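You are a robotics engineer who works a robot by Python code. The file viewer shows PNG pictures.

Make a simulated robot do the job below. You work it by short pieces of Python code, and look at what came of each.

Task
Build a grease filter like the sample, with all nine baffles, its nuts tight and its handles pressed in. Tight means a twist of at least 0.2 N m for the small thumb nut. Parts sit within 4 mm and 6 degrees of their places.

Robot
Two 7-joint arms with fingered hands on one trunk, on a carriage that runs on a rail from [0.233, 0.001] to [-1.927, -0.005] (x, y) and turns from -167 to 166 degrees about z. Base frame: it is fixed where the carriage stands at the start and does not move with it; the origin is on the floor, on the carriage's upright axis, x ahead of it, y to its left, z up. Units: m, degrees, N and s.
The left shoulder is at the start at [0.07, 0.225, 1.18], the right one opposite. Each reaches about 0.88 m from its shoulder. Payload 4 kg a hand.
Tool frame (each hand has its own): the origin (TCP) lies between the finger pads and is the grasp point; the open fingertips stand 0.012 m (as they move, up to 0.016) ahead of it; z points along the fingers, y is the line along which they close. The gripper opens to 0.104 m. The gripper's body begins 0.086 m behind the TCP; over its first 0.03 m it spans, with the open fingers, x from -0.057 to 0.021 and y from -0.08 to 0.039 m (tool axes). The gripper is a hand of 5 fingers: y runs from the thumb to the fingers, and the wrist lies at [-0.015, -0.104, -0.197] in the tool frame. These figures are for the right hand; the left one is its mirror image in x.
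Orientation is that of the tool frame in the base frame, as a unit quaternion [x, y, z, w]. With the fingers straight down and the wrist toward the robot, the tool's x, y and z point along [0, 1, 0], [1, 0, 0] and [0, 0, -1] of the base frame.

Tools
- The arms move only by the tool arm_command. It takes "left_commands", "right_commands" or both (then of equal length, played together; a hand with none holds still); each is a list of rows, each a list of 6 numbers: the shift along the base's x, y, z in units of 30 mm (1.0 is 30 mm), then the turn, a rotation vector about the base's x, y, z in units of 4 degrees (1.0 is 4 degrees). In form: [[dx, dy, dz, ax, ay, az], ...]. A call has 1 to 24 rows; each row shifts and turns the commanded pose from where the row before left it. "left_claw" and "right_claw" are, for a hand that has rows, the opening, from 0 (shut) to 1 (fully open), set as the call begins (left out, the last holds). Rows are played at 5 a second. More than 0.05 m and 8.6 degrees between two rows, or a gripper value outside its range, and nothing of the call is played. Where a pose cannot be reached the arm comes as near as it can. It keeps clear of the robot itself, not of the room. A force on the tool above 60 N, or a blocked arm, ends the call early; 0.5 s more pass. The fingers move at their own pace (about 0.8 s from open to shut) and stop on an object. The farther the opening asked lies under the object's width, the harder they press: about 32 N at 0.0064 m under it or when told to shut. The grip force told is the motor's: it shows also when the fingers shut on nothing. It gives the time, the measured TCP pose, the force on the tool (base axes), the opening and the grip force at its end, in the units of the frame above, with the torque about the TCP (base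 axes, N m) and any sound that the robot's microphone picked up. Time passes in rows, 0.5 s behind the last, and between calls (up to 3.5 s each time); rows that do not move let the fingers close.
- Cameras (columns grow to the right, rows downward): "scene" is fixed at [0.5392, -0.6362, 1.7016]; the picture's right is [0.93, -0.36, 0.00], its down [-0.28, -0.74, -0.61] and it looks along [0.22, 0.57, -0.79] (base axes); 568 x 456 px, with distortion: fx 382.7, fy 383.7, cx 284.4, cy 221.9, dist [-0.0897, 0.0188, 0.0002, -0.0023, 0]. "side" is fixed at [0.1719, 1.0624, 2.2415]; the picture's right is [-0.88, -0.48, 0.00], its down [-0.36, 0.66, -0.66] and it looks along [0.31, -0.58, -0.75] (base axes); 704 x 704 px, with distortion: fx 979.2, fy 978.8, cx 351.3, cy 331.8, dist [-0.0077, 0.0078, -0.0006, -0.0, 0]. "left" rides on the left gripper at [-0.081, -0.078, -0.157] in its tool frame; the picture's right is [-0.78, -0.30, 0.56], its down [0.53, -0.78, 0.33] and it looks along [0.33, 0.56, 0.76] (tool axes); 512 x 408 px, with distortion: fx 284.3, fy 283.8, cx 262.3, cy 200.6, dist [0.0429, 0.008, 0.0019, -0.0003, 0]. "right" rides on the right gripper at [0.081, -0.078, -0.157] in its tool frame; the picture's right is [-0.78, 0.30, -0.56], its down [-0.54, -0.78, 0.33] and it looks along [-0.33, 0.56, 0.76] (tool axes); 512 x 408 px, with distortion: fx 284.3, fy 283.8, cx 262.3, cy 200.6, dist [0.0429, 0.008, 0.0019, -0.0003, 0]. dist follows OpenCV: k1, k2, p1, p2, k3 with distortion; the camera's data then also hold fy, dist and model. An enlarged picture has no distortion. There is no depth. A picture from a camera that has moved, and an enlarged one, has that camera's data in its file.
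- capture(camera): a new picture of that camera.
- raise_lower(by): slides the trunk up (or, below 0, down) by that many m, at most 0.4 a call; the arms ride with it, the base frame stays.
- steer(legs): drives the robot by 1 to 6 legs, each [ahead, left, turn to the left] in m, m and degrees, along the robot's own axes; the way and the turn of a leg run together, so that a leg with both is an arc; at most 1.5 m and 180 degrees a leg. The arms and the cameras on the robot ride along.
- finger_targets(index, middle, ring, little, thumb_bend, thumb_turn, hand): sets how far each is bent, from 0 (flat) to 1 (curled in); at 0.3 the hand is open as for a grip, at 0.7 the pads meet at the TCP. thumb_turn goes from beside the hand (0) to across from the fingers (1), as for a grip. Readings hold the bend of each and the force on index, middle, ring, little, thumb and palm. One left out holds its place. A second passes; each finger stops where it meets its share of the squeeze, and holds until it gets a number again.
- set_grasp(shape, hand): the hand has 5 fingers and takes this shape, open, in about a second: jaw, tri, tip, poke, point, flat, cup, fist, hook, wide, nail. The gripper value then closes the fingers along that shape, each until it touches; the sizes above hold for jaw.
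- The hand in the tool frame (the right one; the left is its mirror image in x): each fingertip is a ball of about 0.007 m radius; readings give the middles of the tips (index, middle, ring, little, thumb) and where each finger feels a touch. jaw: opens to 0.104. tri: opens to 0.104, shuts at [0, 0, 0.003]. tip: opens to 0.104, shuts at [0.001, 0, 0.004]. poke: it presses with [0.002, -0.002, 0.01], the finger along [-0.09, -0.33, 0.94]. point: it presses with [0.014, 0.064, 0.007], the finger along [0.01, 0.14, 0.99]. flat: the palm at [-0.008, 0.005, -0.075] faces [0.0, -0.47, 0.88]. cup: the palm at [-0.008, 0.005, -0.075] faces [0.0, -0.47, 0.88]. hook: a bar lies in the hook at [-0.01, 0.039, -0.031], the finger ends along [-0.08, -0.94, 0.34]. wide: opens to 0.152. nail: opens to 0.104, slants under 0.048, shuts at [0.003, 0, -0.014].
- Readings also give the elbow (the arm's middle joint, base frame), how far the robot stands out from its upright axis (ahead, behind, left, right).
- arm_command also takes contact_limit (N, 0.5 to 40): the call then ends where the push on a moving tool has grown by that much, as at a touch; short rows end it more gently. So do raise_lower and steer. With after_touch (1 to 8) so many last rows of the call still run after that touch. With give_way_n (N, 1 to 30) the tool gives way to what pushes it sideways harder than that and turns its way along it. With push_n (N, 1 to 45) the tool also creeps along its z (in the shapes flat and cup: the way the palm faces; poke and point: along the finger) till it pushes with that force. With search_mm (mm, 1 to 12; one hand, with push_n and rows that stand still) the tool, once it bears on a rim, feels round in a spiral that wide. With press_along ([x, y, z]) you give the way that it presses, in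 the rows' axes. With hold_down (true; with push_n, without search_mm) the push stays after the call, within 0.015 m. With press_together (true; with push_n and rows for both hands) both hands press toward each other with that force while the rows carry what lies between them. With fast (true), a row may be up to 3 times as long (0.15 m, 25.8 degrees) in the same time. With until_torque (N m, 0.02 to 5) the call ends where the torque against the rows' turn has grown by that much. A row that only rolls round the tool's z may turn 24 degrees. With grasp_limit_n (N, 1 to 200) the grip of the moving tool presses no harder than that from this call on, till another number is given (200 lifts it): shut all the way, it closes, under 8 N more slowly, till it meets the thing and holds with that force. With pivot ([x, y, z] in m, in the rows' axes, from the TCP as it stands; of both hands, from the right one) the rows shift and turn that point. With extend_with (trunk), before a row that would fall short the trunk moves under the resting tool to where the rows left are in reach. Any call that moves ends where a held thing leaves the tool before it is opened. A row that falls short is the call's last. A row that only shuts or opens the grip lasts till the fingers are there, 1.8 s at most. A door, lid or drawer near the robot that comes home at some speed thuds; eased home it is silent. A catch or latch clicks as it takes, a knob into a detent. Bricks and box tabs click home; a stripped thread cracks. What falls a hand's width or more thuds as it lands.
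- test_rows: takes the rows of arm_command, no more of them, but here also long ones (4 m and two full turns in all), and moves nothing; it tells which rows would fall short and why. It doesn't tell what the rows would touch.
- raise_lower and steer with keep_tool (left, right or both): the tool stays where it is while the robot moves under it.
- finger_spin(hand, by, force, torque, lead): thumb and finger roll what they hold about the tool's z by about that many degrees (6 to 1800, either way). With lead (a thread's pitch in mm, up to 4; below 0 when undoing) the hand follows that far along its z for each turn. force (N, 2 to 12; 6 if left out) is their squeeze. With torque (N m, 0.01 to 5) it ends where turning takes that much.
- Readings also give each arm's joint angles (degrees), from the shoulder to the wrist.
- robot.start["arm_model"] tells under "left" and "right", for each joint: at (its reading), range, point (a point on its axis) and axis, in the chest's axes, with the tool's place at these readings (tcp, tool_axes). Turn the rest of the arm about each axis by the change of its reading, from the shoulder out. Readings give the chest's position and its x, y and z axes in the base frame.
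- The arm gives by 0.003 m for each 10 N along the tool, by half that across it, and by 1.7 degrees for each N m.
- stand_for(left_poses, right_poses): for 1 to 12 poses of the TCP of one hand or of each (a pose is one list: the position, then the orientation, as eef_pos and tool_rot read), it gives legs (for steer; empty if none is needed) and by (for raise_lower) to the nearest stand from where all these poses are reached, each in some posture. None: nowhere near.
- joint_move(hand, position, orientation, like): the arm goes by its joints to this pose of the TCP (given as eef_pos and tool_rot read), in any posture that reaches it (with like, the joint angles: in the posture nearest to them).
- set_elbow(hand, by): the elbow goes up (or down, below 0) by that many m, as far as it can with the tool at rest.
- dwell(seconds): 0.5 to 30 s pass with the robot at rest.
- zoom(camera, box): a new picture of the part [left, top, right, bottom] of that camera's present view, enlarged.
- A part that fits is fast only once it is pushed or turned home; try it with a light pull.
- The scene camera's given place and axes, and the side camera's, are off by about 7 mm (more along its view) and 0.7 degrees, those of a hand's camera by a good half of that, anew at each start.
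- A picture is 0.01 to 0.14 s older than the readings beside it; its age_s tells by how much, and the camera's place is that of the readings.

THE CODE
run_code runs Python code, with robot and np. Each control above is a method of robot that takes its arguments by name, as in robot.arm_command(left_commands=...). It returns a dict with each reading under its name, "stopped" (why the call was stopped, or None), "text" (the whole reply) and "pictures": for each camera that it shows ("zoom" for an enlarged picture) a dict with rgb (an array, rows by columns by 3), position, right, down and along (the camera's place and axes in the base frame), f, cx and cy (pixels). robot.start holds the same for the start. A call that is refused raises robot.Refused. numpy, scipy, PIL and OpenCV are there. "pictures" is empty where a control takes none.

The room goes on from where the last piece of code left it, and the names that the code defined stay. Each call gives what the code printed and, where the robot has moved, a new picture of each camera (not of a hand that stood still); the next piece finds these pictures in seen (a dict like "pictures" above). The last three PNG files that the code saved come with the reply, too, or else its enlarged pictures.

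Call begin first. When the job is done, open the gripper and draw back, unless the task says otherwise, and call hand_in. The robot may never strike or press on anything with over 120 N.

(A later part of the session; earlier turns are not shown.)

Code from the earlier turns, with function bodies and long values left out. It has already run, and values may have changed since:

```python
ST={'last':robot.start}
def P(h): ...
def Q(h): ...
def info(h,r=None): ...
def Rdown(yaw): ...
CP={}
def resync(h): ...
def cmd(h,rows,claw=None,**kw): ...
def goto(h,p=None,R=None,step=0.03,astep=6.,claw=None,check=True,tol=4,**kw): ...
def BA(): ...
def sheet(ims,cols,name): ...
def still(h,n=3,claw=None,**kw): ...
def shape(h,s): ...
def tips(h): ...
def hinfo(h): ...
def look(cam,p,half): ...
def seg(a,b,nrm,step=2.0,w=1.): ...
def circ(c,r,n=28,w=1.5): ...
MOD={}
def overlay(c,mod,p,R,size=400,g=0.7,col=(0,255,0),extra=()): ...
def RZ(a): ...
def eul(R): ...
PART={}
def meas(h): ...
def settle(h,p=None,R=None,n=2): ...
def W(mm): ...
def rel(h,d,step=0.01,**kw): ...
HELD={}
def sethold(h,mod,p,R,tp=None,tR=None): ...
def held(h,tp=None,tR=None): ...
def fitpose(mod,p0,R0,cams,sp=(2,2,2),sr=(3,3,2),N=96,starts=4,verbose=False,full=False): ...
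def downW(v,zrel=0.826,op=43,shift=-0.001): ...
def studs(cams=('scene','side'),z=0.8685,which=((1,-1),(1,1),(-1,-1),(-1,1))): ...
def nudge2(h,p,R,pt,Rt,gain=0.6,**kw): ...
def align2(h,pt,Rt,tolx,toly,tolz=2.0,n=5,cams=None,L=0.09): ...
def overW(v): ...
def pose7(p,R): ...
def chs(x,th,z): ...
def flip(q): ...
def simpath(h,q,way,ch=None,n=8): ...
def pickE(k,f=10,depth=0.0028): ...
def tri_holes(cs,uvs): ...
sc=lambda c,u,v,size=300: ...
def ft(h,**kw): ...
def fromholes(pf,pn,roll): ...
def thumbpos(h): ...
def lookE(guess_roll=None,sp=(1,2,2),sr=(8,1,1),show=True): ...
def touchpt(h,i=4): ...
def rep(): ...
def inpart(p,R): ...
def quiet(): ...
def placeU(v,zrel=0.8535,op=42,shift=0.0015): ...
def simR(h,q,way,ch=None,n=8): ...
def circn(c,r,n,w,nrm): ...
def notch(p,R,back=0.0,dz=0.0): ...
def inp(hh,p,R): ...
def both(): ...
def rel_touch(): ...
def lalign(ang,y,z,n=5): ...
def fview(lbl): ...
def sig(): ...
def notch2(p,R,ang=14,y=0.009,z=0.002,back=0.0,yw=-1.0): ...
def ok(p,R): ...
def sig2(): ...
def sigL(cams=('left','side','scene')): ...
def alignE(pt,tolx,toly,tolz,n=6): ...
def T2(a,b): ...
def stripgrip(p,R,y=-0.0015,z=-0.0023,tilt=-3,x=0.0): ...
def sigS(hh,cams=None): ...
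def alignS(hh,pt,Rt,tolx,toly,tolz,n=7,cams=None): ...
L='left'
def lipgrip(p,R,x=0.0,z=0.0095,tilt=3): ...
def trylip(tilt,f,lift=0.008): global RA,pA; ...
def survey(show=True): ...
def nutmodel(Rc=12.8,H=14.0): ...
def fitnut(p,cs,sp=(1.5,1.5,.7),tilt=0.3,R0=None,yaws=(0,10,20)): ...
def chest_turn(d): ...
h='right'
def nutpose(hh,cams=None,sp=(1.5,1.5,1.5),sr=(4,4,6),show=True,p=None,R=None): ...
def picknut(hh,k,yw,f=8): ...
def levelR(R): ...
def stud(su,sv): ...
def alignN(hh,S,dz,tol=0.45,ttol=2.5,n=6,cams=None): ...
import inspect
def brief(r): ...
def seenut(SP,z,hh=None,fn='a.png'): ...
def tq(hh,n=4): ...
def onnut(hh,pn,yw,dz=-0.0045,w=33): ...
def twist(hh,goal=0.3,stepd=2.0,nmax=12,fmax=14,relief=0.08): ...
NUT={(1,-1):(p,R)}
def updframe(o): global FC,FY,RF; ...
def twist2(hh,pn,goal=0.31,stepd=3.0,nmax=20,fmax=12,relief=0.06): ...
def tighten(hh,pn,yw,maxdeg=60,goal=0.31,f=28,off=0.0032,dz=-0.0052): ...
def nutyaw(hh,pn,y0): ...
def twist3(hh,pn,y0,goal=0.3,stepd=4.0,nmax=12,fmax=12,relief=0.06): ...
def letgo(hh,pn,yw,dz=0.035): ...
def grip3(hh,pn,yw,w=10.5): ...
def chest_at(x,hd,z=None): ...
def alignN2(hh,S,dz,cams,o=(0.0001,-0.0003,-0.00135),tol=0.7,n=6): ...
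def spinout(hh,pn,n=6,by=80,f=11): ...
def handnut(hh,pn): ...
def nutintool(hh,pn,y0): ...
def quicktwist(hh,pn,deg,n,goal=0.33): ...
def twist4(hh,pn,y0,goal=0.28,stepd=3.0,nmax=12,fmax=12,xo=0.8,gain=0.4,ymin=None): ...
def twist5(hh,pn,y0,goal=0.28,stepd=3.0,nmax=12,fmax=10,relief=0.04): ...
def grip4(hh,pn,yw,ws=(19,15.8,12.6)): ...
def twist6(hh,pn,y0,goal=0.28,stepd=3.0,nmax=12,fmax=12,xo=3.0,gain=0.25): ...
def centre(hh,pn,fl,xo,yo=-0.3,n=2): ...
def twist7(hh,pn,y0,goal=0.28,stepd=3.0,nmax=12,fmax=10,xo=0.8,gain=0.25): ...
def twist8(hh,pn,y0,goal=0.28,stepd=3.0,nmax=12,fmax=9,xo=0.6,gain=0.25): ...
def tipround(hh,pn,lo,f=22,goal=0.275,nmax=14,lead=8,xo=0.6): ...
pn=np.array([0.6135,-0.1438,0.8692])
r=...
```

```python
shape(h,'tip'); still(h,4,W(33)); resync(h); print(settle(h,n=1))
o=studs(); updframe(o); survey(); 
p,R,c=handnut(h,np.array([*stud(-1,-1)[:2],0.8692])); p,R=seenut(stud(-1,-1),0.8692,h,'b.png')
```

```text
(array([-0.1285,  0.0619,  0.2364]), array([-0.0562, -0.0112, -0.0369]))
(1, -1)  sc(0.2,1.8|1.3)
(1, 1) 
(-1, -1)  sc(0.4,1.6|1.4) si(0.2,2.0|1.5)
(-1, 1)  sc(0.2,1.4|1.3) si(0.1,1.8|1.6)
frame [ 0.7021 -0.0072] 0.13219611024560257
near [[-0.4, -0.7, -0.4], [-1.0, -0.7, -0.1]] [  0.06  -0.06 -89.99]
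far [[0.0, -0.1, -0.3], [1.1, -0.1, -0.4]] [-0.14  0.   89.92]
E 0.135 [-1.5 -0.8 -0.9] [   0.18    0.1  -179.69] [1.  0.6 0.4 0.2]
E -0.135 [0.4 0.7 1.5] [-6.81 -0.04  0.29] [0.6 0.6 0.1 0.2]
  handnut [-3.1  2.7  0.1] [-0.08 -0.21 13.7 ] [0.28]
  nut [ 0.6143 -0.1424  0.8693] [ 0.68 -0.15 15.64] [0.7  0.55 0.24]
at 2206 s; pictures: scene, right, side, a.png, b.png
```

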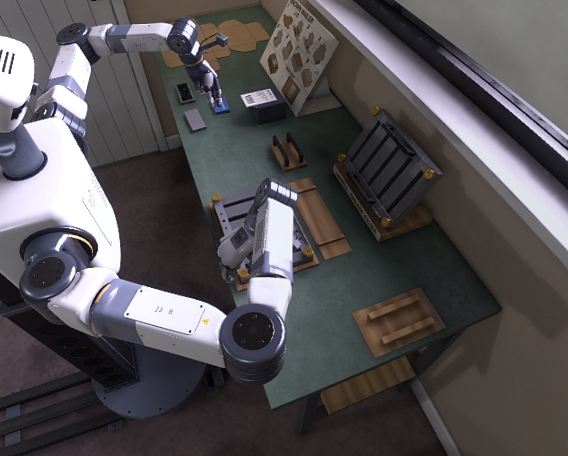

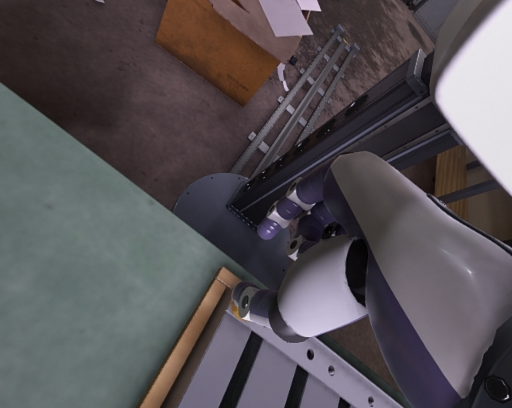

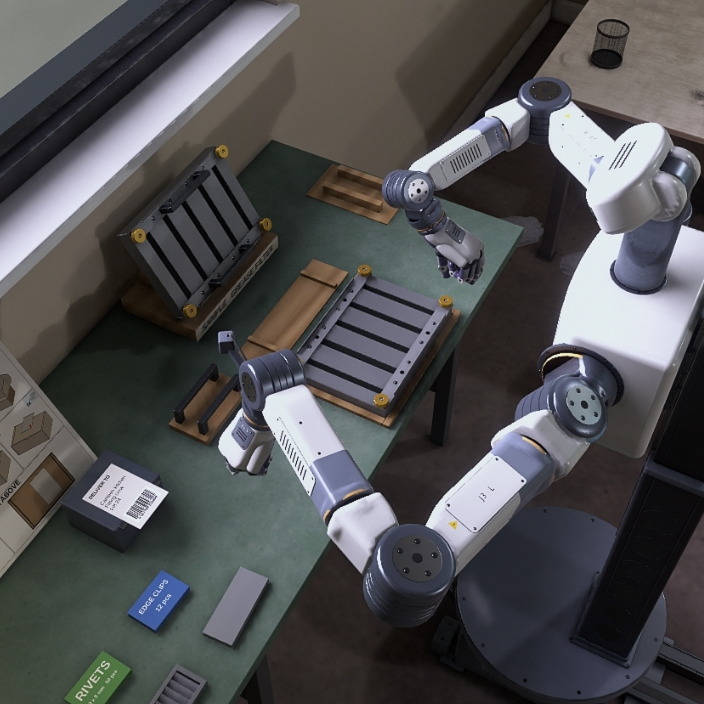

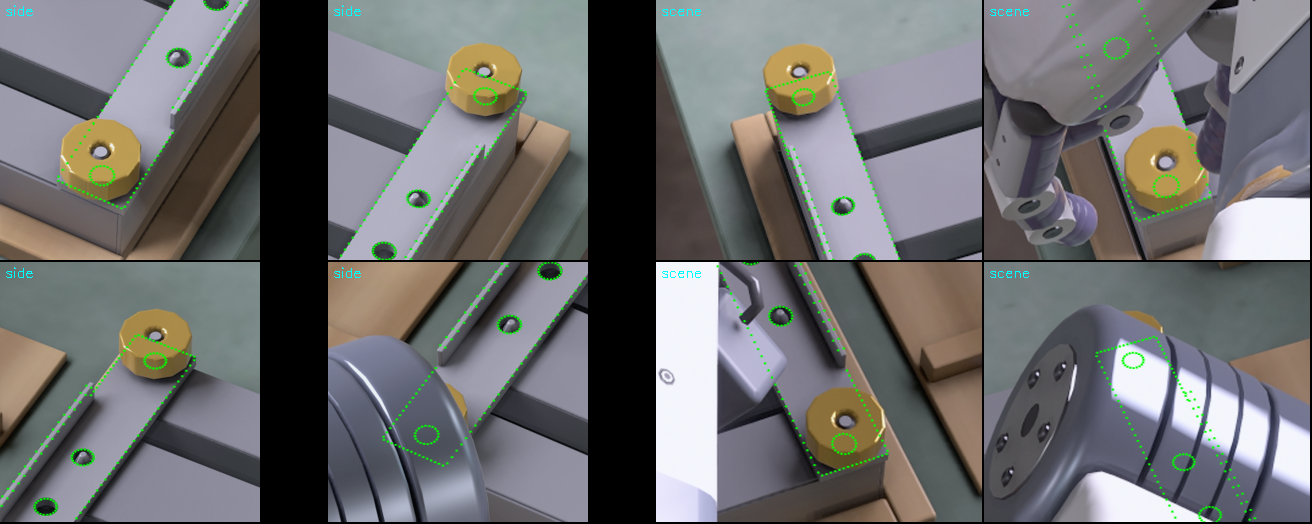

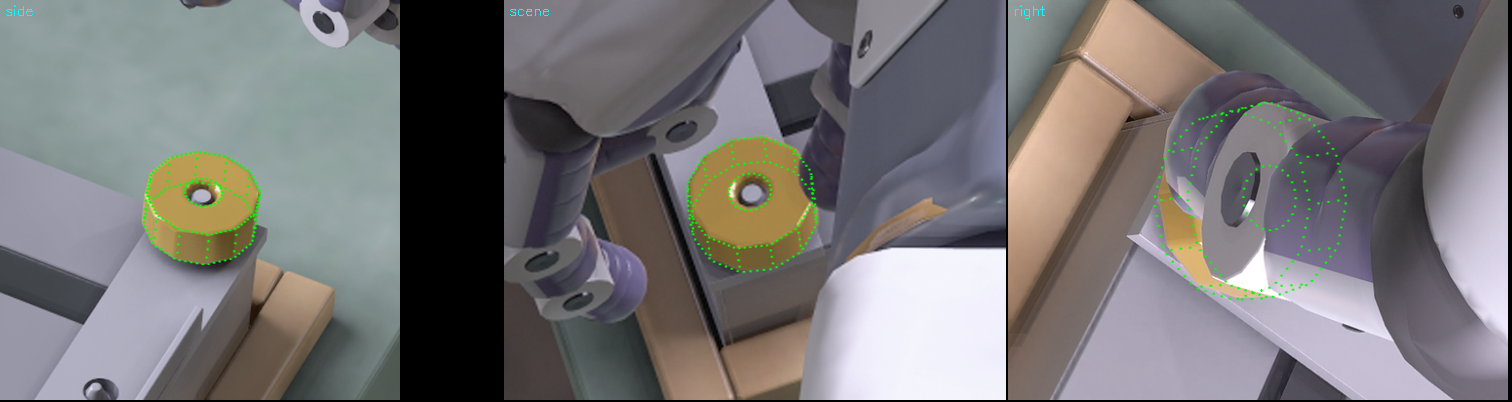

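```python
def twist8(hh,pn,y0,goal=0.28,stepd=3.0,nmax=12,fmax=9,xo=1.2,gain=0.25):
    out=[]; o,y0,q=nutintool(hh,pn,y0); F=np.array(ST['last'][hh+'_wrist_force'])
    for i in range(nmax):
        rr=CP[hh][0]-pn; rr[2]=0; Ft=CP[hh][1].inv().apply(F)
        corr=np.clip(gain*(o[0]-xo),-0.4,0.4) if abs(Ft[0])<5 else 0
        d=(RZ(-stepd).apply(rr)-rr)/0.03+CP[hh][1].apply([corr,0.04*Ft[1],0])/30
        r=cmd(hh,[[d[0],d[1],0,0,0,-stepd/4]]); T1=np.array(r[hh+'_wrist_torque']); F1=np.array(r[hh+'_wrist_force']); tp_=tips(hh)*1000
        if np.linalg.norm(F1)<fmax and tp_[4,0]<3.5: T,F=tq(hh,1); T=(T+T1)/2; F=(F+F1)/2
        else: T,F=T1,F1
        tp_=tips(hh)*1000; ff=ST['last'][hh+'_finger forces']
        Tn=T[2]+np.cross(P(hh)-pn,F)[2]; out.append(Tn)
        if np.linalg.norm(F)>fmax or tp_[0,1]-tp_[4,1]<26 or tp_[4,0]>3.5 or Tn<-0.08 or Tn<max(out)-0.07: print('slip',round(Tn,3),F,tp_[[0,4]].tolist()); break
        o,y0,q=nutintool(hh,pn,y0); hy=eul(Q(hh)*Rdown(0).inv())[2]
        print(i,'hand %.0f nut %.1f Tn %.3f'%(hy,y0%30,Tn),'o',o[:2].round(1),'Ft',CP[hh][1].inv().apply(F).round(1),'x',tp_[[0,4],0].round(1),'y',tp_[[0,4],1].round(1),'ff',ff[0],ff[4])
        if len(out)>1 and min(out[-2:])>=goal: break
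    if tips(hh)[4,1]>-0.010:
        print('thumb passed: lifting first'); resync(hh); cmd(hh,[[0,0,0.25,0,0,0]]*5); resync(hh)
    still(hh,4,W(33)); resync(hh); info(hh); quiet(); return out
def tipround(hh,pn,lo,f=22,goal=0.275,nmax=14,lead=9,xo=1.2,first=False):
    if not first: letgo(hh,pn,lo+15,0.02)
    else: goto(hh,pn+[0,0,0.025],Rdown(lo+15),step=0.01,astep=6,tol=8); settle(hh,n=1)
    p,R,c=handnut(hh,pn); fl=lo-lead+(eul(R)[2]-lo+lead)%30; y=fl+lead; pn2=np.array([*(pn[:2]+0.8*(p-pn)[:2]),0.8692])
    onnut(hh,pn2-Rdown(y).apply([xo/1000,0,0]),y,w=32,dz=-0.0048); centre(hh,pn2,fl,xo)
    still(hh,6,W(14),grasp_limit_n=8); still(hh,2,grasp_limit_n=14)
    cmd(hh,[[0,0,0,0,0,-0.5],[0]*6],grasp_limit_n=f); print(tq(hh,2),ST['last'][hh+'_finger forces'])
    return twist8(hh,pn2,fl,goal,3,nmax,xo=xo)
pn=np.array([0.6143,-0.1424,0.8692]); o=tipround(h,pn,180,f=20,goal=0.265,first=True)
```

```text
handnut [ 0.8 -0.3  0.1] [-0.29 -0.13 15.21] [0.69]
right tips in part [[23.0, -0.8, -3.7], [-4.3, -9.2, 47.5], [-25.6, -0.1, -1.7]] touch [None, None, None] ff [0.0, 0.0, 0.1, 0.0, 0.0, 0.1]
centre (array([ 1.5715, -0.1803, -1.0391]), np.float64(-165.35), np.float64(0.6929013982698761))
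(array([-0.03,  0.  ,  0.07]), array([-0. ,  0.8, -0. ])) [21.9, 0.0, 0.0, 0.0, 21.3, 0.0]
0 hand -160 nut 2.6 Tn 0.200 o [ 0.9 -0.3] Ft [0.2 0.1 0.1] x [1.  2.3] y [ 15.8 -18.1] ff 19.3 19.4
1 hand -163 nut 3.8 Tn 0.230 o [ 0.9 -0.2] Ft [-0.2  0.3 -0.2] x [1.  2.3] y [ 15.8 -18.1] ff 19.2 19.3
2 hand -166 nut 3.5 Tn 0.212 o [ 0.7 -0.2] Ft [1.9 0.4 0.2] x [1. 2.] y [ 15.8 -17.7] ff 20.7 19.3
3 hand -169 nut 2.0 Tn 0.226 o [ 0.6 -0.1] Ft [ 1.  -0.2 -0.3] x [1. 2.] y [ 15.8 -17.7] ff 20.3 20.0
4 hand -173 nut 1.7 Tn 0.229 o [ 0.9 -0.3] Ft [3.1 1.  0.2] x [1. 2.] y [ 15.8 -17.7] ff 21.2 19.2
5 hand -175 nut 25.3 Tn 0.269 o [ 1.  -0.1] Ft [ 3.   1.  -0.1] x [1. 2.] y [ 15.8 -17.7] ff 21.2 19.3
6 hand -178 nut 23.0 Tn 0.284 o [ 1.3 -0.3] Ft [ 3.   0.8 -0.6] x [1. 2.] y [ 15.8 -17.7] ff 21.2 19.6
right t 2228.0 pos [ 0.6132 -0.1413  0.8684] F [0.5, 0.1, -0.6] T [0.0, -0.01, 0.0] w 0.0318 gf 0.0 J [88.5, 36.1, -100.7, 102.9, 119.8, -95.0, -115.6] stop None
at 2228 s; pictures: scene, right, side, a.png
```

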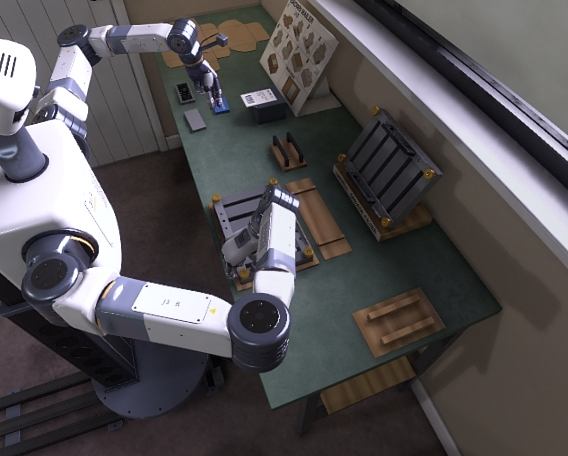

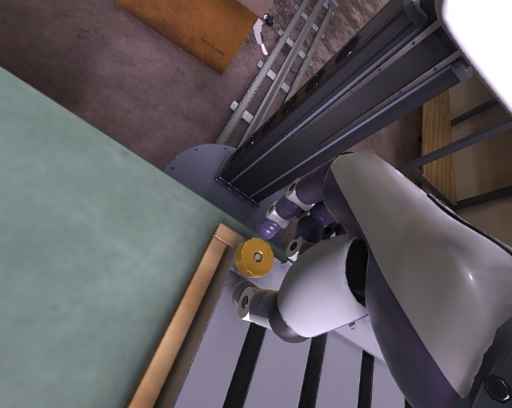

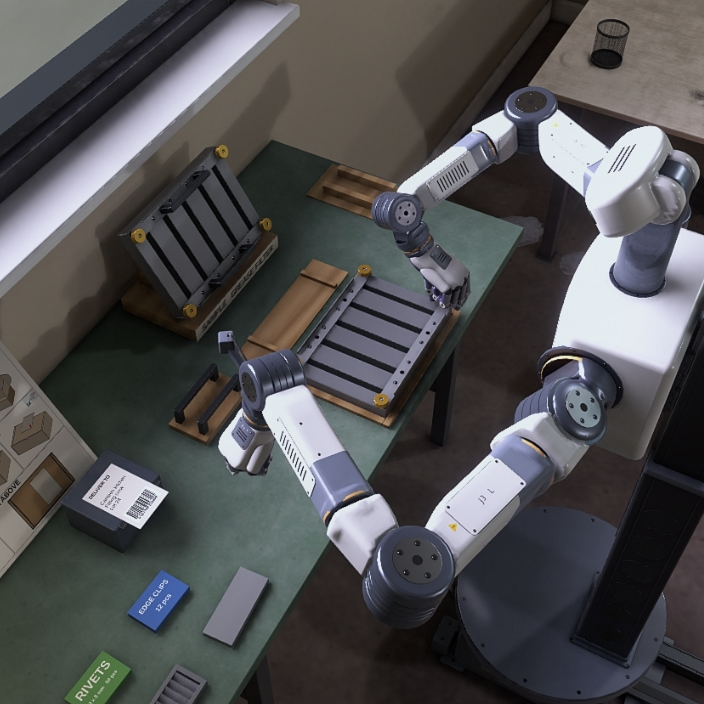

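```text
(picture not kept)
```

```python
letgo(h,pn,180,0.04); p,R,c=handnut(h,pn); NUT[-1,-1]=(p,R)
goto(h,[0.68,-0.10,0.95],Rdown(120),step=0.02,astep=6,tol=8); goto(h,[0.76,0.0,0.95],Rdown(60),step=0.02,astep=6,tol=8); goto(h,[0.79,0.11,0.93],Rdown(25),step=0.02,astep=6,tol=8); info(h)
pn=np.array([*stud(1,1)[:2],0.8692]); o=tipround(h,pn,10,f=20,goal=0.25,first=True,nmax=10)
```

```text
handnut [ 0.  -0.1  0. ] [-0.01 -0.09 24.67] [0.74]
right t 2240.0 pos [0.7905 0.1118 0.9299] F [-0.4, 0.1, 0.0] T [-0.01, 0.03, -0.02] w 0.0325 gf 0.0 J [108.3, 5.1, -114.8, 90.1, 71.9, -50.5, 72.7] stop None
  handnut [-0.3  0.6  0. ] [ 0.03  0.41 13.05] [0.93]
right tips in part [[24.8, -0.2, -5.7], [-4.1, -9.1, 45.9], [-24.0, -1.2, -4.8]] touch [None, None, None] ff [0.0, 0.0, 0.0, 0.0, 0.0, 0.0]
centre (array([ 0.1875,  0.085 , -0.9446]), np.float64(12.92), np.float64(0.8600999769808523))
(array([ 0.015, -0.01 ,  0.025]), array([0.9, 0.4, 0.6])) [9.2, 0.1, 0.1, 0.0, 7.9, 0.0]
0 hand 17 nut 12.5 Tn -0.023 o [ 0.3 -0. ] Ft [ 0.2  1.3 -0.6] x [-0.2  0.9] y [ 17.  -18.4] ff 13.0 12.6
1 hand 14 nut 13.1 Tn -0.015 o [ 0.3 -0.3] Ft [ 0.8 -0.1  0.1] x [1.  0.9] y [ 15.5 -18.4] ff 18.1 18.1
2 hand 11 nut 12.7 Tn -0.010 o [ 0.8 -0.5] Ft [ 0.7 -0.2  0.6] x [1.  0.9] y [ 15.5 -18.4] ff 17.8 18.4
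3 hand 8 nut 13.2 Tn 0.023 o [ 1.4 -0.2] Ft [ 0.7 -0.6  0.3] x [1.9 0.2] y [ 15.5 -17.7] ff 18.2 18.7
4 hand 5 nut 13.4 Tn 0.064 o [ 1.3 -0.3] Ft [ 0.4  0.1 -0.2] x [ 1.9 -1.7] y [ 15.5 -17.1] ff 18.4 18.2
5 hand 2 nut 12.5 Tn 0.114 o [ 1.3 -0.4] Ft [ 0.8  0.1 -0.5] x [1.9 0.3] y [ 15.5 -18.4] ff 18.4 18.1
6 hand -1 nut 13.6 Tn 0.145 o [ 1.4 -0.6] Ft [ 0.5  0.2 -0.1] x [1.9 0.3] y [ 15.5 -18.4] ff 18.6 18.4
7 hand -4 nut 12.9 Tn 0.153 o [ 1.6 -0.5] Ft [-1.   0.6  0.5] x [1.9 0.3] y [ 15.5 -18.4] ff 18.6 19.0
8 hand -6 nut 16.0 Tn 0.204 o [ 1.3 -0.6] Ft [-0.8 -0.8 -0.2] x [1.9 1.1] y [ 15.5 -18.1] ff 19.1 19.9
9 hand -9 nut 13.0 Tn 0.235 o [ 1.1 -0.2] Ft [-0.8 -0.5  0. ] x [3.3 1.1] y [ 15.3 -18.1] ff 20.2 20.0
right t 2265.9 pos [0.7881 0.1264 0.8685] F [0.2, -0.6, 0.2] T [-0.01, 0.01, -0.01] w 0.0333 gf 0.0 J [91.4, -4.4, -105.1, 79.9, 56.4, -80.6, 102.0] stop None
at 2266 s; pictures: scene, right, side, a.png
```

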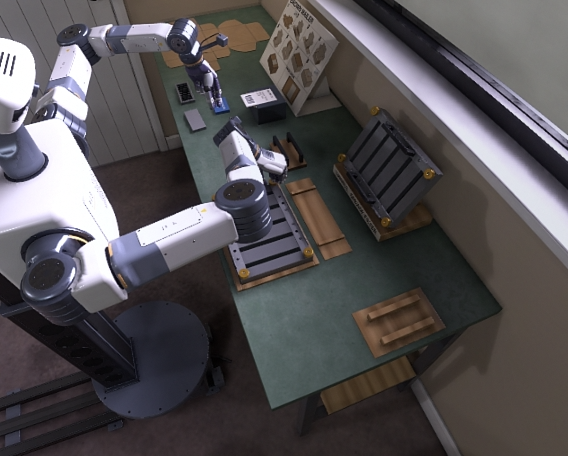

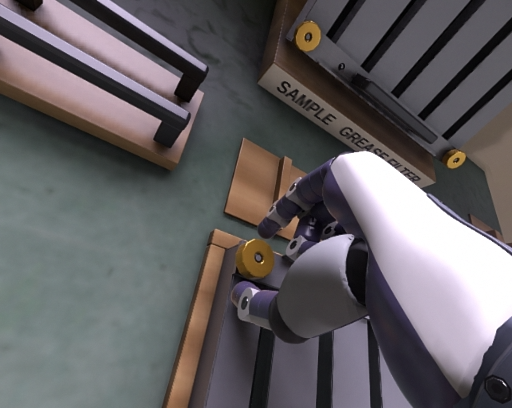

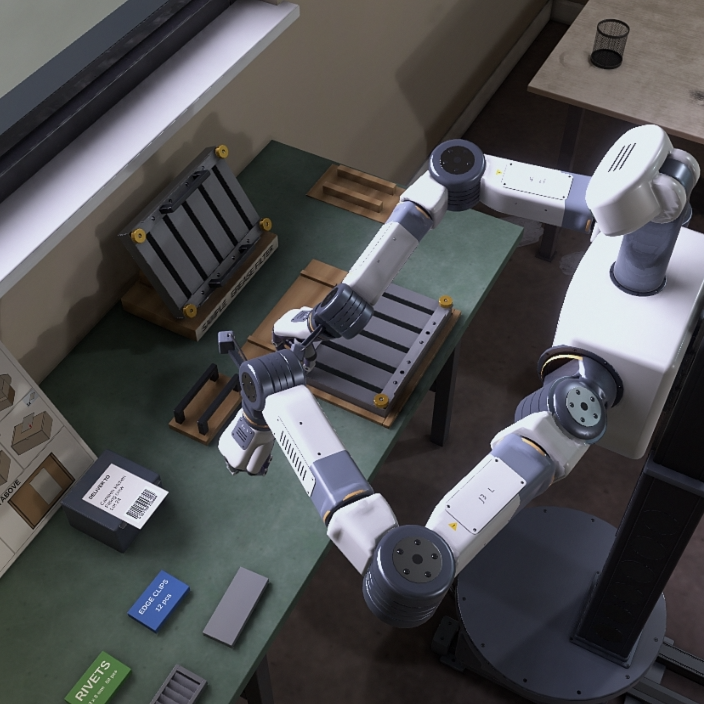

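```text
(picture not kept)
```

```python
letgo(h,pn,0,0.04); p,R,c=handnut(h,pn); NUT[1,1]=(p,R)
goto(h,[0.80,-0.05,0.98],Rdown(10),step=0.025,tol=8); goto(h,[0.78,-0.38,1.0],Rdown(30),step=0.025,tol=8); info(h)
resync(L); goto(L,[0.80,0.30,0.98],Rdown(0),step=0.02,astep=5,tol=8); goto(L,[0.85,0.263,0.93],Rdown(0),step=0.015,tol=8); print(settle(L,n=1)); info(L)
pc=np.array([0.89,0.263,0.855]); cs=[look(k,pc,0.085) for k in ('side','scene',L)]
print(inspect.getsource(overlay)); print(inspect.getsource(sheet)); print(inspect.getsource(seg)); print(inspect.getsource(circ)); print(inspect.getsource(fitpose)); print(type(MOD['N']), [getattr(x,'shape',x) for x in MOD['N']])
sheet([overlay(c,'N',pc+[0,0,1],RZ(0),600) for c in cs],3,'a.png')
```

```text
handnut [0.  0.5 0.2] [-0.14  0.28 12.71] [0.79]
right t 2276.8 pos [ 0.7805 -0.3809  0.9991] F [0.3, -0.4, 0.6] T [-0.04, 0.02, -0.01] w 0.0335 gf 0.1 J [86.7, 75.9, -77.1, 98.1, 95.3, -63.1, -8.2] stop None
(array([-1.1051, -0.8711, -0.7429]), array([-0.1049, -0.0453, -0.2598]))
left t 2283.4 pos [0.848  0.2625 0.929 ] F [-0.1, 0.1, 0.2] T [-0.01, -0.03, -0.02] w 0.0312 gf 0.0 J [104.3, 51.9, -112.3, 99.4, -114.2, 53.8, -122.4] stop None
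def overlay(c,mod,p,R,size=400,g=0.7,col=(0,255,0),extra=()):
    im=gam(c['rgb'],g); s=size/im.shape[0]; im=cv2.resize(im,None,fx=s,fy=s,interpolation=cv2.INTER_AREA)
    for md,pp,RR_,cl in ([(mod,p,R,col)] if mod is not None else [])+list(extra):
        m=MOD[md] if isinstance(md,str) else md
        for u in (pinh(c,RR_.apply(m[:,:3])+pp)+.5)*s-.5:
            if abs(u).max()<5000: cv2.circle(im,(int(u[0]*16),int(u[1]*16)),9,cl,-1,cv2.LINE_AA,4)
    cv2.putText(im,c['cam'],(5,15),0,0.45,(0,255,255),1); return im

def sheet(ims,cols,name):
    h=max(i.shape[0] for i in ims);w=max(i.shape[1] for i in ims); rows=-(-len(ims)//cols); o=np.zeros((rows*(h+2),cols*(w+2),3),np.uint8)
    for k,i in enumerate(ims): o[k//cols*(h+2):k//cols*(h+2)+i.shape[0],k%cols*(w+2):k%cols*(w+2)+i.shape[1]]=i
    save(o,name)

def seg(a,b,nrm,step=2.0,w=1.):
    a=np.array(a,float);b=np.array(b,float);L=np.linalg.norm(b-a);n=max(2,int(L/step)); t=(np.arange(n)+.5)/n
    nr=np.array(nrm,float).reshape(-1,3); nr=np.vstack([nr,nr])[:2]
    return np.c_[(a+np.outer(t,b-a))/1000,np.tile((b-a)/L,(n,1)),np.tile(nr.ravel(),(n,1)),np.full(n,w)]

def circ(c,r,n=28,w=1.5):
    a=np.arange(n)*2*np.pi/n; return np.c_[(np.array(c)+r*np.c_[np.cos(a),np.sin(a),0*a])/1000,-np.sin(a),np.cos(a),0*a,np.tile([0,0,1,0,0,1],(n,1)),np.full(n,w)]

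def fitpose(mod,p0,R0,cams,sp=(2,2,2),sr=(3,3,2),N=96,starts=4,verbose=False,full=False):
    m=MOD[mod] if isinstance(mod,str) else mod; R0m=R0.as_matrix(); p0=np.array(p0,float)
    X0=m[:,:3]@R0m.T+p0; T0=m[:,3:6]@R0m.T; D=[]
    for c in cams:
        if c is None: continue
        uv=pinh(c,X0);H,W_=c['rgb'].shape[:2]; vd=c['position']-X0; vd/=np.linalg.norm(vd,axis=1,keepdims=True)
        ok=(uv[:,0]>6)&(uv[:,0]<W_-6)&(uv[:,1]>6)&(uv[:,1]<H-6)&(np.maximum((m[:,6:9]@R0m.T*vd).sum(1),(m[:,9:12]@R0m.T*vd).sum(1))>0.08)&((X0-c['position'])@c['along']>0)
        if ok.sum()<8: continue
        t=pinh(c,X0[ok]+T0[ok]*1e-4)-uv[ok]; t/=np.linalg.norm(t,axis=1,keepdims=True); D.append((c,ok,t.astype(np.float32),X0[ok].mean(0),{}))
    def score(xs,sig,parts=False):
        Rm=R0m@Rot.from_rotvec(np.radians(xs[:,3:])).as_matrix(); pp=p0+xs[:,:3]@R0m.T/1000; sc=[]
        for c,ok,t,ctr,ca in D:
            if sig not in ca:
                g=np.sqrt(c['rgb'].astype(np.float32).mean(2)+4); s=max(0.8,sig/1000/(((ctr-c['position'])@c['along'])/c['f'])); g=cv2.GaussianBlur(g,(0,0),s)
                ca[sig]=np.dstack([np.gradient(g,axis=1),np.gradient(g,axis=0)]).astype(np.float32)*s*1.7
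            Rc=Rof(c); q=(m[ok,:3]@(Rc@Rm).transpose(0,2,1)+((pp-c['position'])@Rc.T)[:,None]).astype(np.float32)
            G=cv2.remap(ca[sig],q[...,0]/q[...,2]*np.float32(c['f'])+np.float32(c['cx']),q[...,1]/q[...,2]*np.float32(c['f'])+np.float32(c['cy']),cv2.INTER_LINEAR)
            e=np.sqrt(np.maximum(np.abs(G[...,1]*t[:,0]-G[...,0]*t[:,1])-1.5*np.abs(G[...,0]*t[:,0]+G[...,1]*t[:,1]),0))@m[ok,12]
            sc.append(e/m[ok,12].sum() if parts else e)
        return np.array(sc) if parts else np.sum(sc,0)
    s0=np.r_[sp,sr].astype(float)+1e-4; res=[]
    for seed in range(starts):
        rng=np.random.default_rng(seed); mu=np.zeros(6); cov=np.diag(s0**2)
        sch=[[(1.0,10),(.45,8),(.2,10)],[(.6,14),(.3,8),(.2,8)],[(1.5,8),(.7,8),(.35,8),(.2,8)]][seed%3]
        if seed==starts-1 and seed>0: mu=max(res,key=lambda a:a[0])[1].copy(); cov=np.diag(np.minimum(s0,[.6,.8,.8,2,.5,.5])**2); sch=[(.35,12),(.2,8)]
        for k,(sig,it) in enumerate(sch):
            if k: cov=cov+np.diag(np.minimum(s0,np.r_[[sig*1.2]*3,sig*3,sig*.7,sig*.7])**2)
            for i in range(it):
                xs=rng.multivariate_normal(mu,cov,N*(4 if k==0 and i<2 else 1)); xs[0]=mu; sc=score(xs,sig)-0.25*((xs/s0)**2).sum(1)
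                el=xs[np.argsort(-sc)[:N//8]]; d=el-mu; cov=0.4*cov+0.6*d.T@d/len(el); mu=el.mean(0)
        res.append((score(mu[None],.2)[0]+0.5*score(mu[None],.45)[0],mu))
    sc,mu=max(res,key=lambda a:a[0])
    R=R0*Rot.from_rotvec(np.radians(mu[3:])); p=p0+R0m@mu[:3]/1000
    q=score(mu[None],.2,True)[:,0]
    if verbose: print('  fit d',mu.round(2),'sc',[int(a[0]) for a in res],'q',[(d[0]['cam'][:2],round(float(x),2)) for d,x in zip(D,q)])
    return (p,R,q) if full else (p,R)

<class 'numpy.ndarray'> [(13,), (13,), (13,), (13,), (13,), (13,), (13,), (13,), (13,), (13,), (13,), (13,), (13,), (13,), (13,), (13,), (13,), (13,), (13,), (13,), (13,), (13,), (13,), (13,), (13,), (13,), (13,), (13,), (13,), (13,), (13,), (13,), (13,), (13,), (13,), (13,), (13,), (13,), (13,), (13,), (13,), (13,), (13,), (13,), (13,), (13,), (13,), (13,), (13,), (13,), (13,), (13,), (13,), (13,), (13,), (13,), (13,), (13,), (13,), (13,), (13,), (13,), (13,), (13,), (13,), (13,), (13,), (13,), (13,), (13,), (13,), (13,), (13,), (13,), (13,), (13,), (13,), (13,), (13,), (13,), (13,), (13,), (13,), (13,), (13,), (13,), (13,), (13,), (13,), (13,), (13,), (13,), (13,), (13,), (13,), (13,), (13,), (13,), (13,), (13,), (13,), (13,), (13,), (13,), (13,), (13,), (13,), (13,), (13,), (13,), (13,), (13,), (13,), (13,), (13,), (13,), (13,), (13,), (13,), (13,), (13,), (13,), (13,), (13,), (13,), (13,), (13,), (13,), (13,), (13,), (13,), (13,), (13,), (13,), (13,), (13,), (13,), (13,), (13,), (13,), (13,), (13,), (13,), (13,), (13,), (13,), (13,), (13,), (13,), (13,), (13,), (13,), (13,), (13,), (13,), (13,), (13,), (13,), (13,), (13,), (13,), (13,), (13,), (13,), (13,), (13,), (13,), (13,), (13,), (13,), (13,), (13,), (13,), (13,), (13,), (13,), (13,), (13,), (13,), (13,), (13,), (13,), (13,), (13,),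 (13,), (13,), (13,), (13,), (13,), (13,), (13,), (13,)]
at 2283 s; pictures: scene, right, left, side
```

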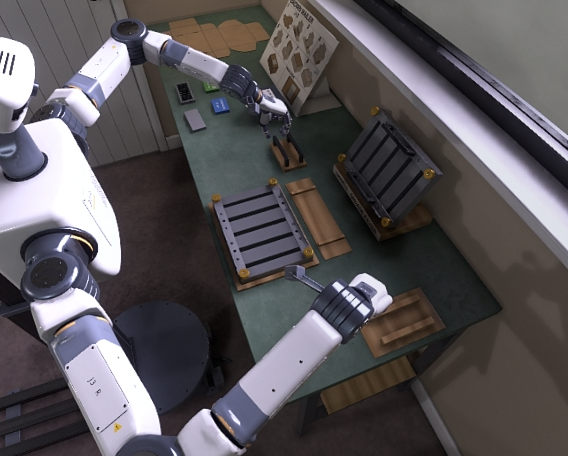

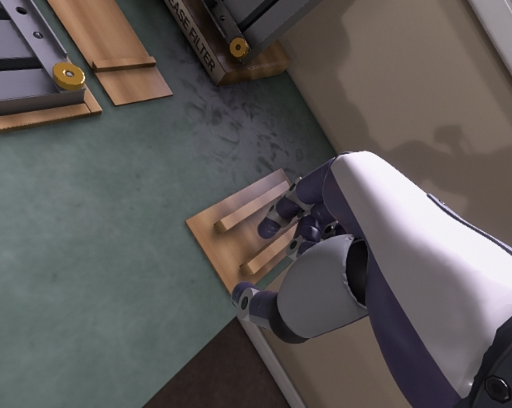

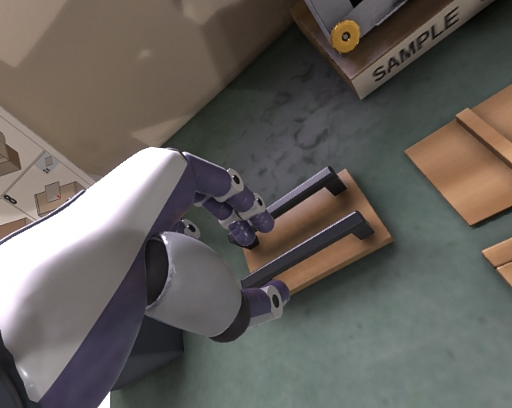

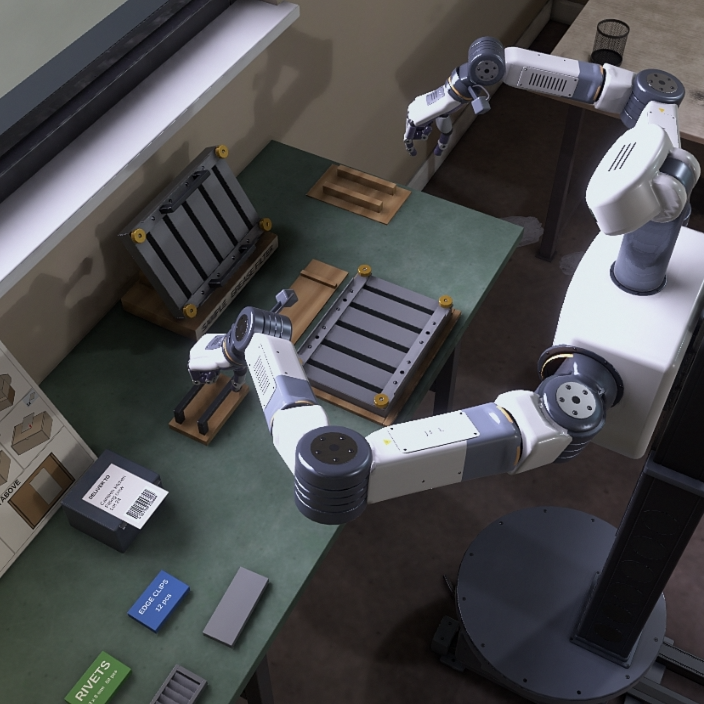

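```python
ims=[]
for k in ('side','scene',L):
    for yy in (0.21,0.317):
        c=look(k,np.array([0.889,yy,0.855]),0.045)
        if c is not None: ims.append(overlay(c,None,None,None,420,g=0.55))
sheet(ims,3,'h.png')
```

```text
at 2283 s; pictures: h.png
```

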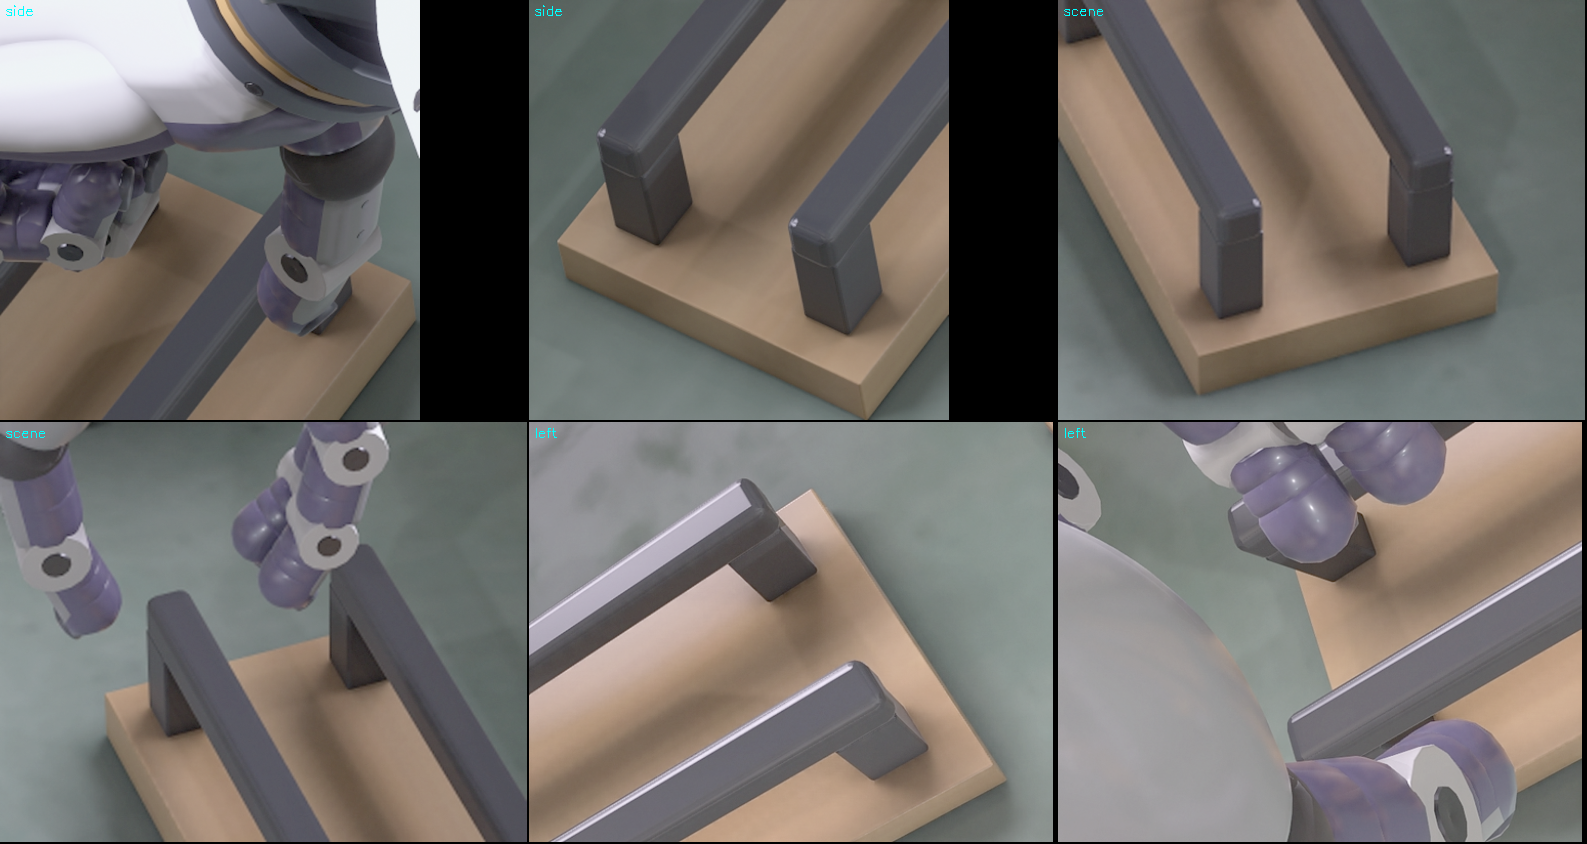

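```python
def mkH(Lh=62,Li=46,H=34,t=10,w=6,peg=None,rr=0.6):
    X=[1,0,0];Xn=[-1,0,0];Z=[0,0,1];Zn=[0,0,-1]; m=[]
    for sx in(1,-1):
        nx=[sx,0,0]
        m.append(seg([sx*(w-rr),-Lh+2,H-rr],[sx*(w-rr),Lh-2,H-rr],[nx,Z],3,0.5))
        m.append(seg([sx*(w-rr),-Li+1,H-t+rr],[sx*(w-rr),Li-1,H-t+rr],[nx,nx],3,0.5))
        for sy in(1,-1):
            ny=[0,sy,0]; nyi=[0,-sy,0]
            m.append(seg([sx*(w-.2),sy*(Lh-.2),1],[sx*(w-.2),sy*(Lh-.2),H-3],[nx,ny],1.5))
            m.append(seg([sx*(w-.2),sy*(Li+.2),1],[sx*(w-.2),sy*(Li+.2),H-t-1],[nx,nyi],1.5))
            m.append(seg([sx*w,sy*(Li+1),0],[sx*w,sy*(Lh-1),0],[nx,nx],1.0,1.5))
    for sy in(1,-1):
        ny=[0,sy,0]; nyi=[0,-sy,0]
        m.append(seg([-w+1,sy*Lh,0],[w-1,sy*Lh,0],[ny,ny],1.0,1.5)); m.append(seg([-w+1,sy*Li,0],[w-1,sy*Li,0],[nyi,nyi],1.0,1.5))
        m.append(seg([-w+2,sy*(Lh-rr),H-rr],[w-2,sy*(Lh-rr),H-rr],[ny,Z],1.0))
    return np.vstack(m)
def hviews(p,R,cams,half=0.035):
    return [c for c in (look(k,p+R.apply([0,s*0.052,0.015]),half) for k in cams for s in(-1,1)) if c is not None]
par=dict(Lh=62,Li=46,H=34,t=10,w=6)
p=np.array([0.8645,0.263,0.835]); R=RZ(0); cs=hviews(p,R,['side','scene',L]); cs=[c for i,c in enumerate(cs) if i not in(0,5)]
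p,R,q=fitpose(mkH(**par),p,R,cs,(2,2,2),(1,2,2),full=True); print(p,eul(R),q.round(2))
for it in range(2):
  for k,ds in(('Lh',(-2,-1,0,1,2)),('Li',(-2,-1,0,1,2)),('H',(-3,-2,-1,0,1,2,3)),('t',(-2,-1,0,1,2)),('w',(-.5,0,.5))):
    res=[]
    for d in ds:
        pp=dict(par); pp[k]+=d/(1+it); a=fitpose(mkH(**pp),p,R,cs,(.5,.7,.7),(.3,.6,.3),starts=1,N=48,full=True); res.append((a[2].sum(),pp,a))
    b=max(res,key=lambda a:a[0]); par=b[1]; p,R=b[2][:2]
  print(par,p,eul(R),b[2][2].round(2))
MOD['H']=mkH(**par); PART['H0']=(p,R)
sheet([overlay(c,'H',p,R,420,g=0.55) for c in cs],4,'h.png')
```

```text
[0.8645 0.2618 0.8362] [-0.12  0.35  0.01] [0.66 0.62 0.48 0.56]
{'Lh': 60.0, 'Li': 48.0, 'H': 35.0, 't': 11.0, 'w': 6.0} [0.8654 0.2625 0.8336] [0.03 0.82 0.1 ] [0.72 0.73 0.6  0.39]
{'Lh': 61.0, 'Li': 47.5, 'H': 35.5, 't': 11.0, 'w': 6.0} [0.8653 0.262  0.8343] [ 0.28 -0.18 -0.01] [0.87 0.73 0.67 0.53]
at 2283 s; pictures: none, as the robot has not moved
```

```python
import os; print(os.getcwd())
p1=np.array([0.9153,0.262,0.8343]); cs1=hviews(p1,R,['side','scene',L]); cs1=[c for i,c in enumerate(cs1) if i not in(0,5)]
p1,R1,q=fitpose('H',p1,RZ(0),cs1,(1.5,1.5,.7),(.5,1,1),full=True); print(p1,eul(R1),q.round(2)); PART['H1']=(p1,R1)
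sheet([overlay(c,'H',p,R,400,g=0.55) for c in cs]+[overlay(c,'H',p1,R1,400,g=0.55) for c in cs1],4,'h2.png')
```

```text
/workdir/runs/start0
[0.9152 0.2621 0.8346] [-0.11 -0.18 -0.03] [0.85 0.7  0.63 0.63]
at 2283 s; pictures: none, as the robot has not moved
```

View /workdir/runs/start0/h2.png

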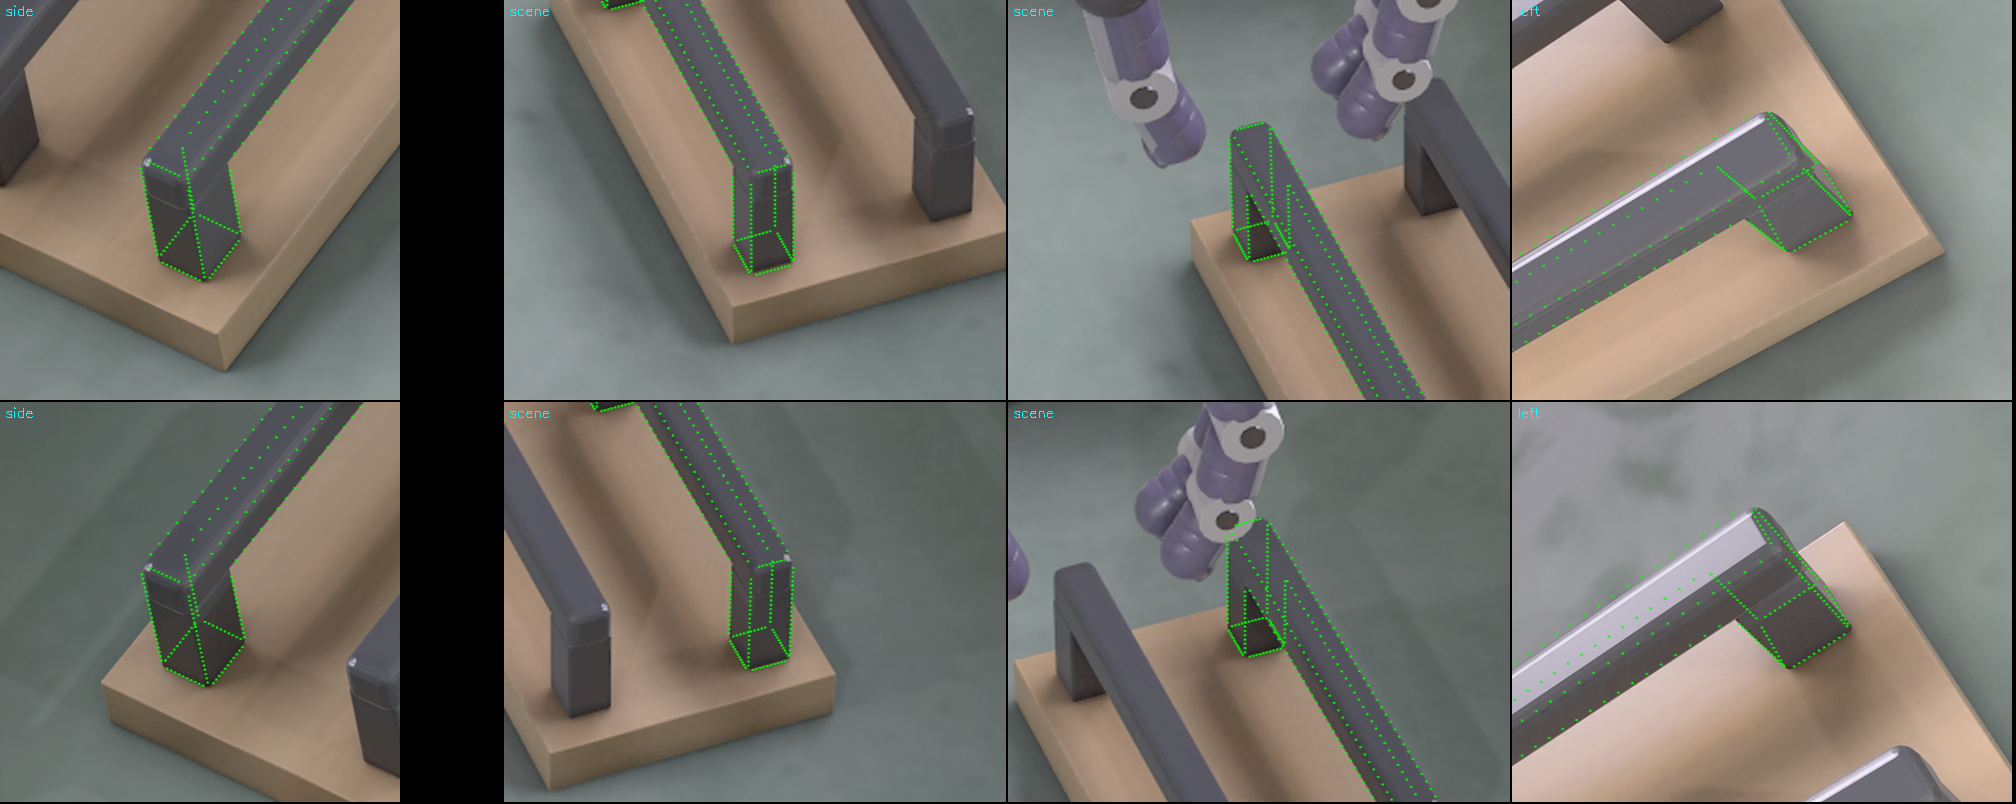

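```python
def pickH(hh,k,f=12):
    p,R=PART[k]; yw=eul(R)[2]; Rg=Rdown(yw); g=p+[0,0,0.0295]-Rg.apply([0,0,0.0035])
    still(hh,3,W(25)); goto(hh,g+[0,0,0.022],Rg,step=0.01,tol=8); print(settle(hh,n=2))
    cs=[look(hh,p+R.apply([0,-0.052,0.015]),0.035)]; pp,RR,q=fitpose('H',p,R,cs,(1.5,1.5,.2),(.1,.3,.2),full=True); print('hand-cam offset',((pp-p)*1000).round(1),q)
    g[:2]+=0.7*(pp-p)[:2]
    tp,tR=meas(hh); r=rel(hh,(g-tp)*[0.8,0.8,1],0.004,contact_limit=2); assert not r['stopped']; still(hh,1); inp(hh,p,R)
    still(hh,6,0.0,grasp_limit_n=f); inp(hh,p,R); print(tq(hh,3)); sethold(hh,'H',p,R)
    for i in range(4):
        r=rel(hh,[0,0,0.005],0.0025,contact_limit=8); print(tq(hh,2),r['stopped'])
        if r['stopped']: break
def poseH(hh,cams=('side','scene',None),sp=(1.5,1.5,1.5),sr=(1.5,4,1.5),show=True,skip=()):
    tp,tR=meas(hh); p,R=held(hh,tp,tR); cs=hviews(p,R,[c or hh for c in cams]); cs=[c for i,c in enumerate(cs) if i not in skip]
    p,R,q=fitpose('H',p,R,cs,sp,sr,full=True); sethold(hh,'H',p,R,tp,tR); print('  H',p,eul(R),q.round(1),'in tool',(HELD[hh][1]*1000).round(1))
    if show: sheet([overlay(c,'H',p,R,380,g=0.55) for c in cs],3,'a.png')
    return p,R
pickH(L,'H0'); still(L,2); p,R=poseH(L); inp(L,p,R)
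```

```text
(array([-0.1736, -0.7118,  0.2527]), array([ 0.3743, -0.234 , -0.2976]))
hand-cam offset [-0.6 -0.4  0.1] [0.7035]
left tips in part [[21.8, -9.2, 29.0], [20.2, 8.3, 28.7], [-19.3, -0.5, 28.9]] touch [None, None, None] ff [0.1, 0.0, 0.0, 0.1, 0.0, 0.1]
left tips in part [[11.4, -9.7, 27.7], [11.2, 8.0, 28.7], [-10.8, -1.1, 29.1]] touch [[6.2, -9.8, 28.2], [5.8, 9.2, 28.7], [-5.4, -1.5, 29.5]] ff [6.7, 5.4, 0.0, 0.0, 11.7, 0.0]
(array([ 0.003,  0.01 , -0.007]), array([ 0.7, -0.7,  0.2]))
(array([0.005, 0.005, 0.015]), array([0.1, 0.2, 0.6])) None
(array([ 0.   , -0.015, -0.015]), array([-0.3, -0.6, -0.3])) None
(array([-0.005,  0.005,  0.005]), array([ 0. ,  0.4, -0.5])) None
(array([ 0.   ,  0.01 , -0.015]), array([ 0.4,  0. , -0. ])) None
  H [0.8638 0.263  0.8542] [ 0.73 -0.08 -0.77] [0.3 0.9 0.8 0.3 0.7 0.1] in tool [ 0.2 -1.4 31.7]
left tips in part [[10.2, -8.9, 27.3], [11.2, 8.5, 27.8], [-10.8, -1.3, 29.0]] touch [[6.0, -8.7, 28.0], [6.2, 9.1, 27.8], [-5.5, -1.5, 28.5]] ff [7.3, 4.4, 0.0, 0.0, 11.6, 0.1]
at 2301 s; pictures: scene, left, side, a.png
```

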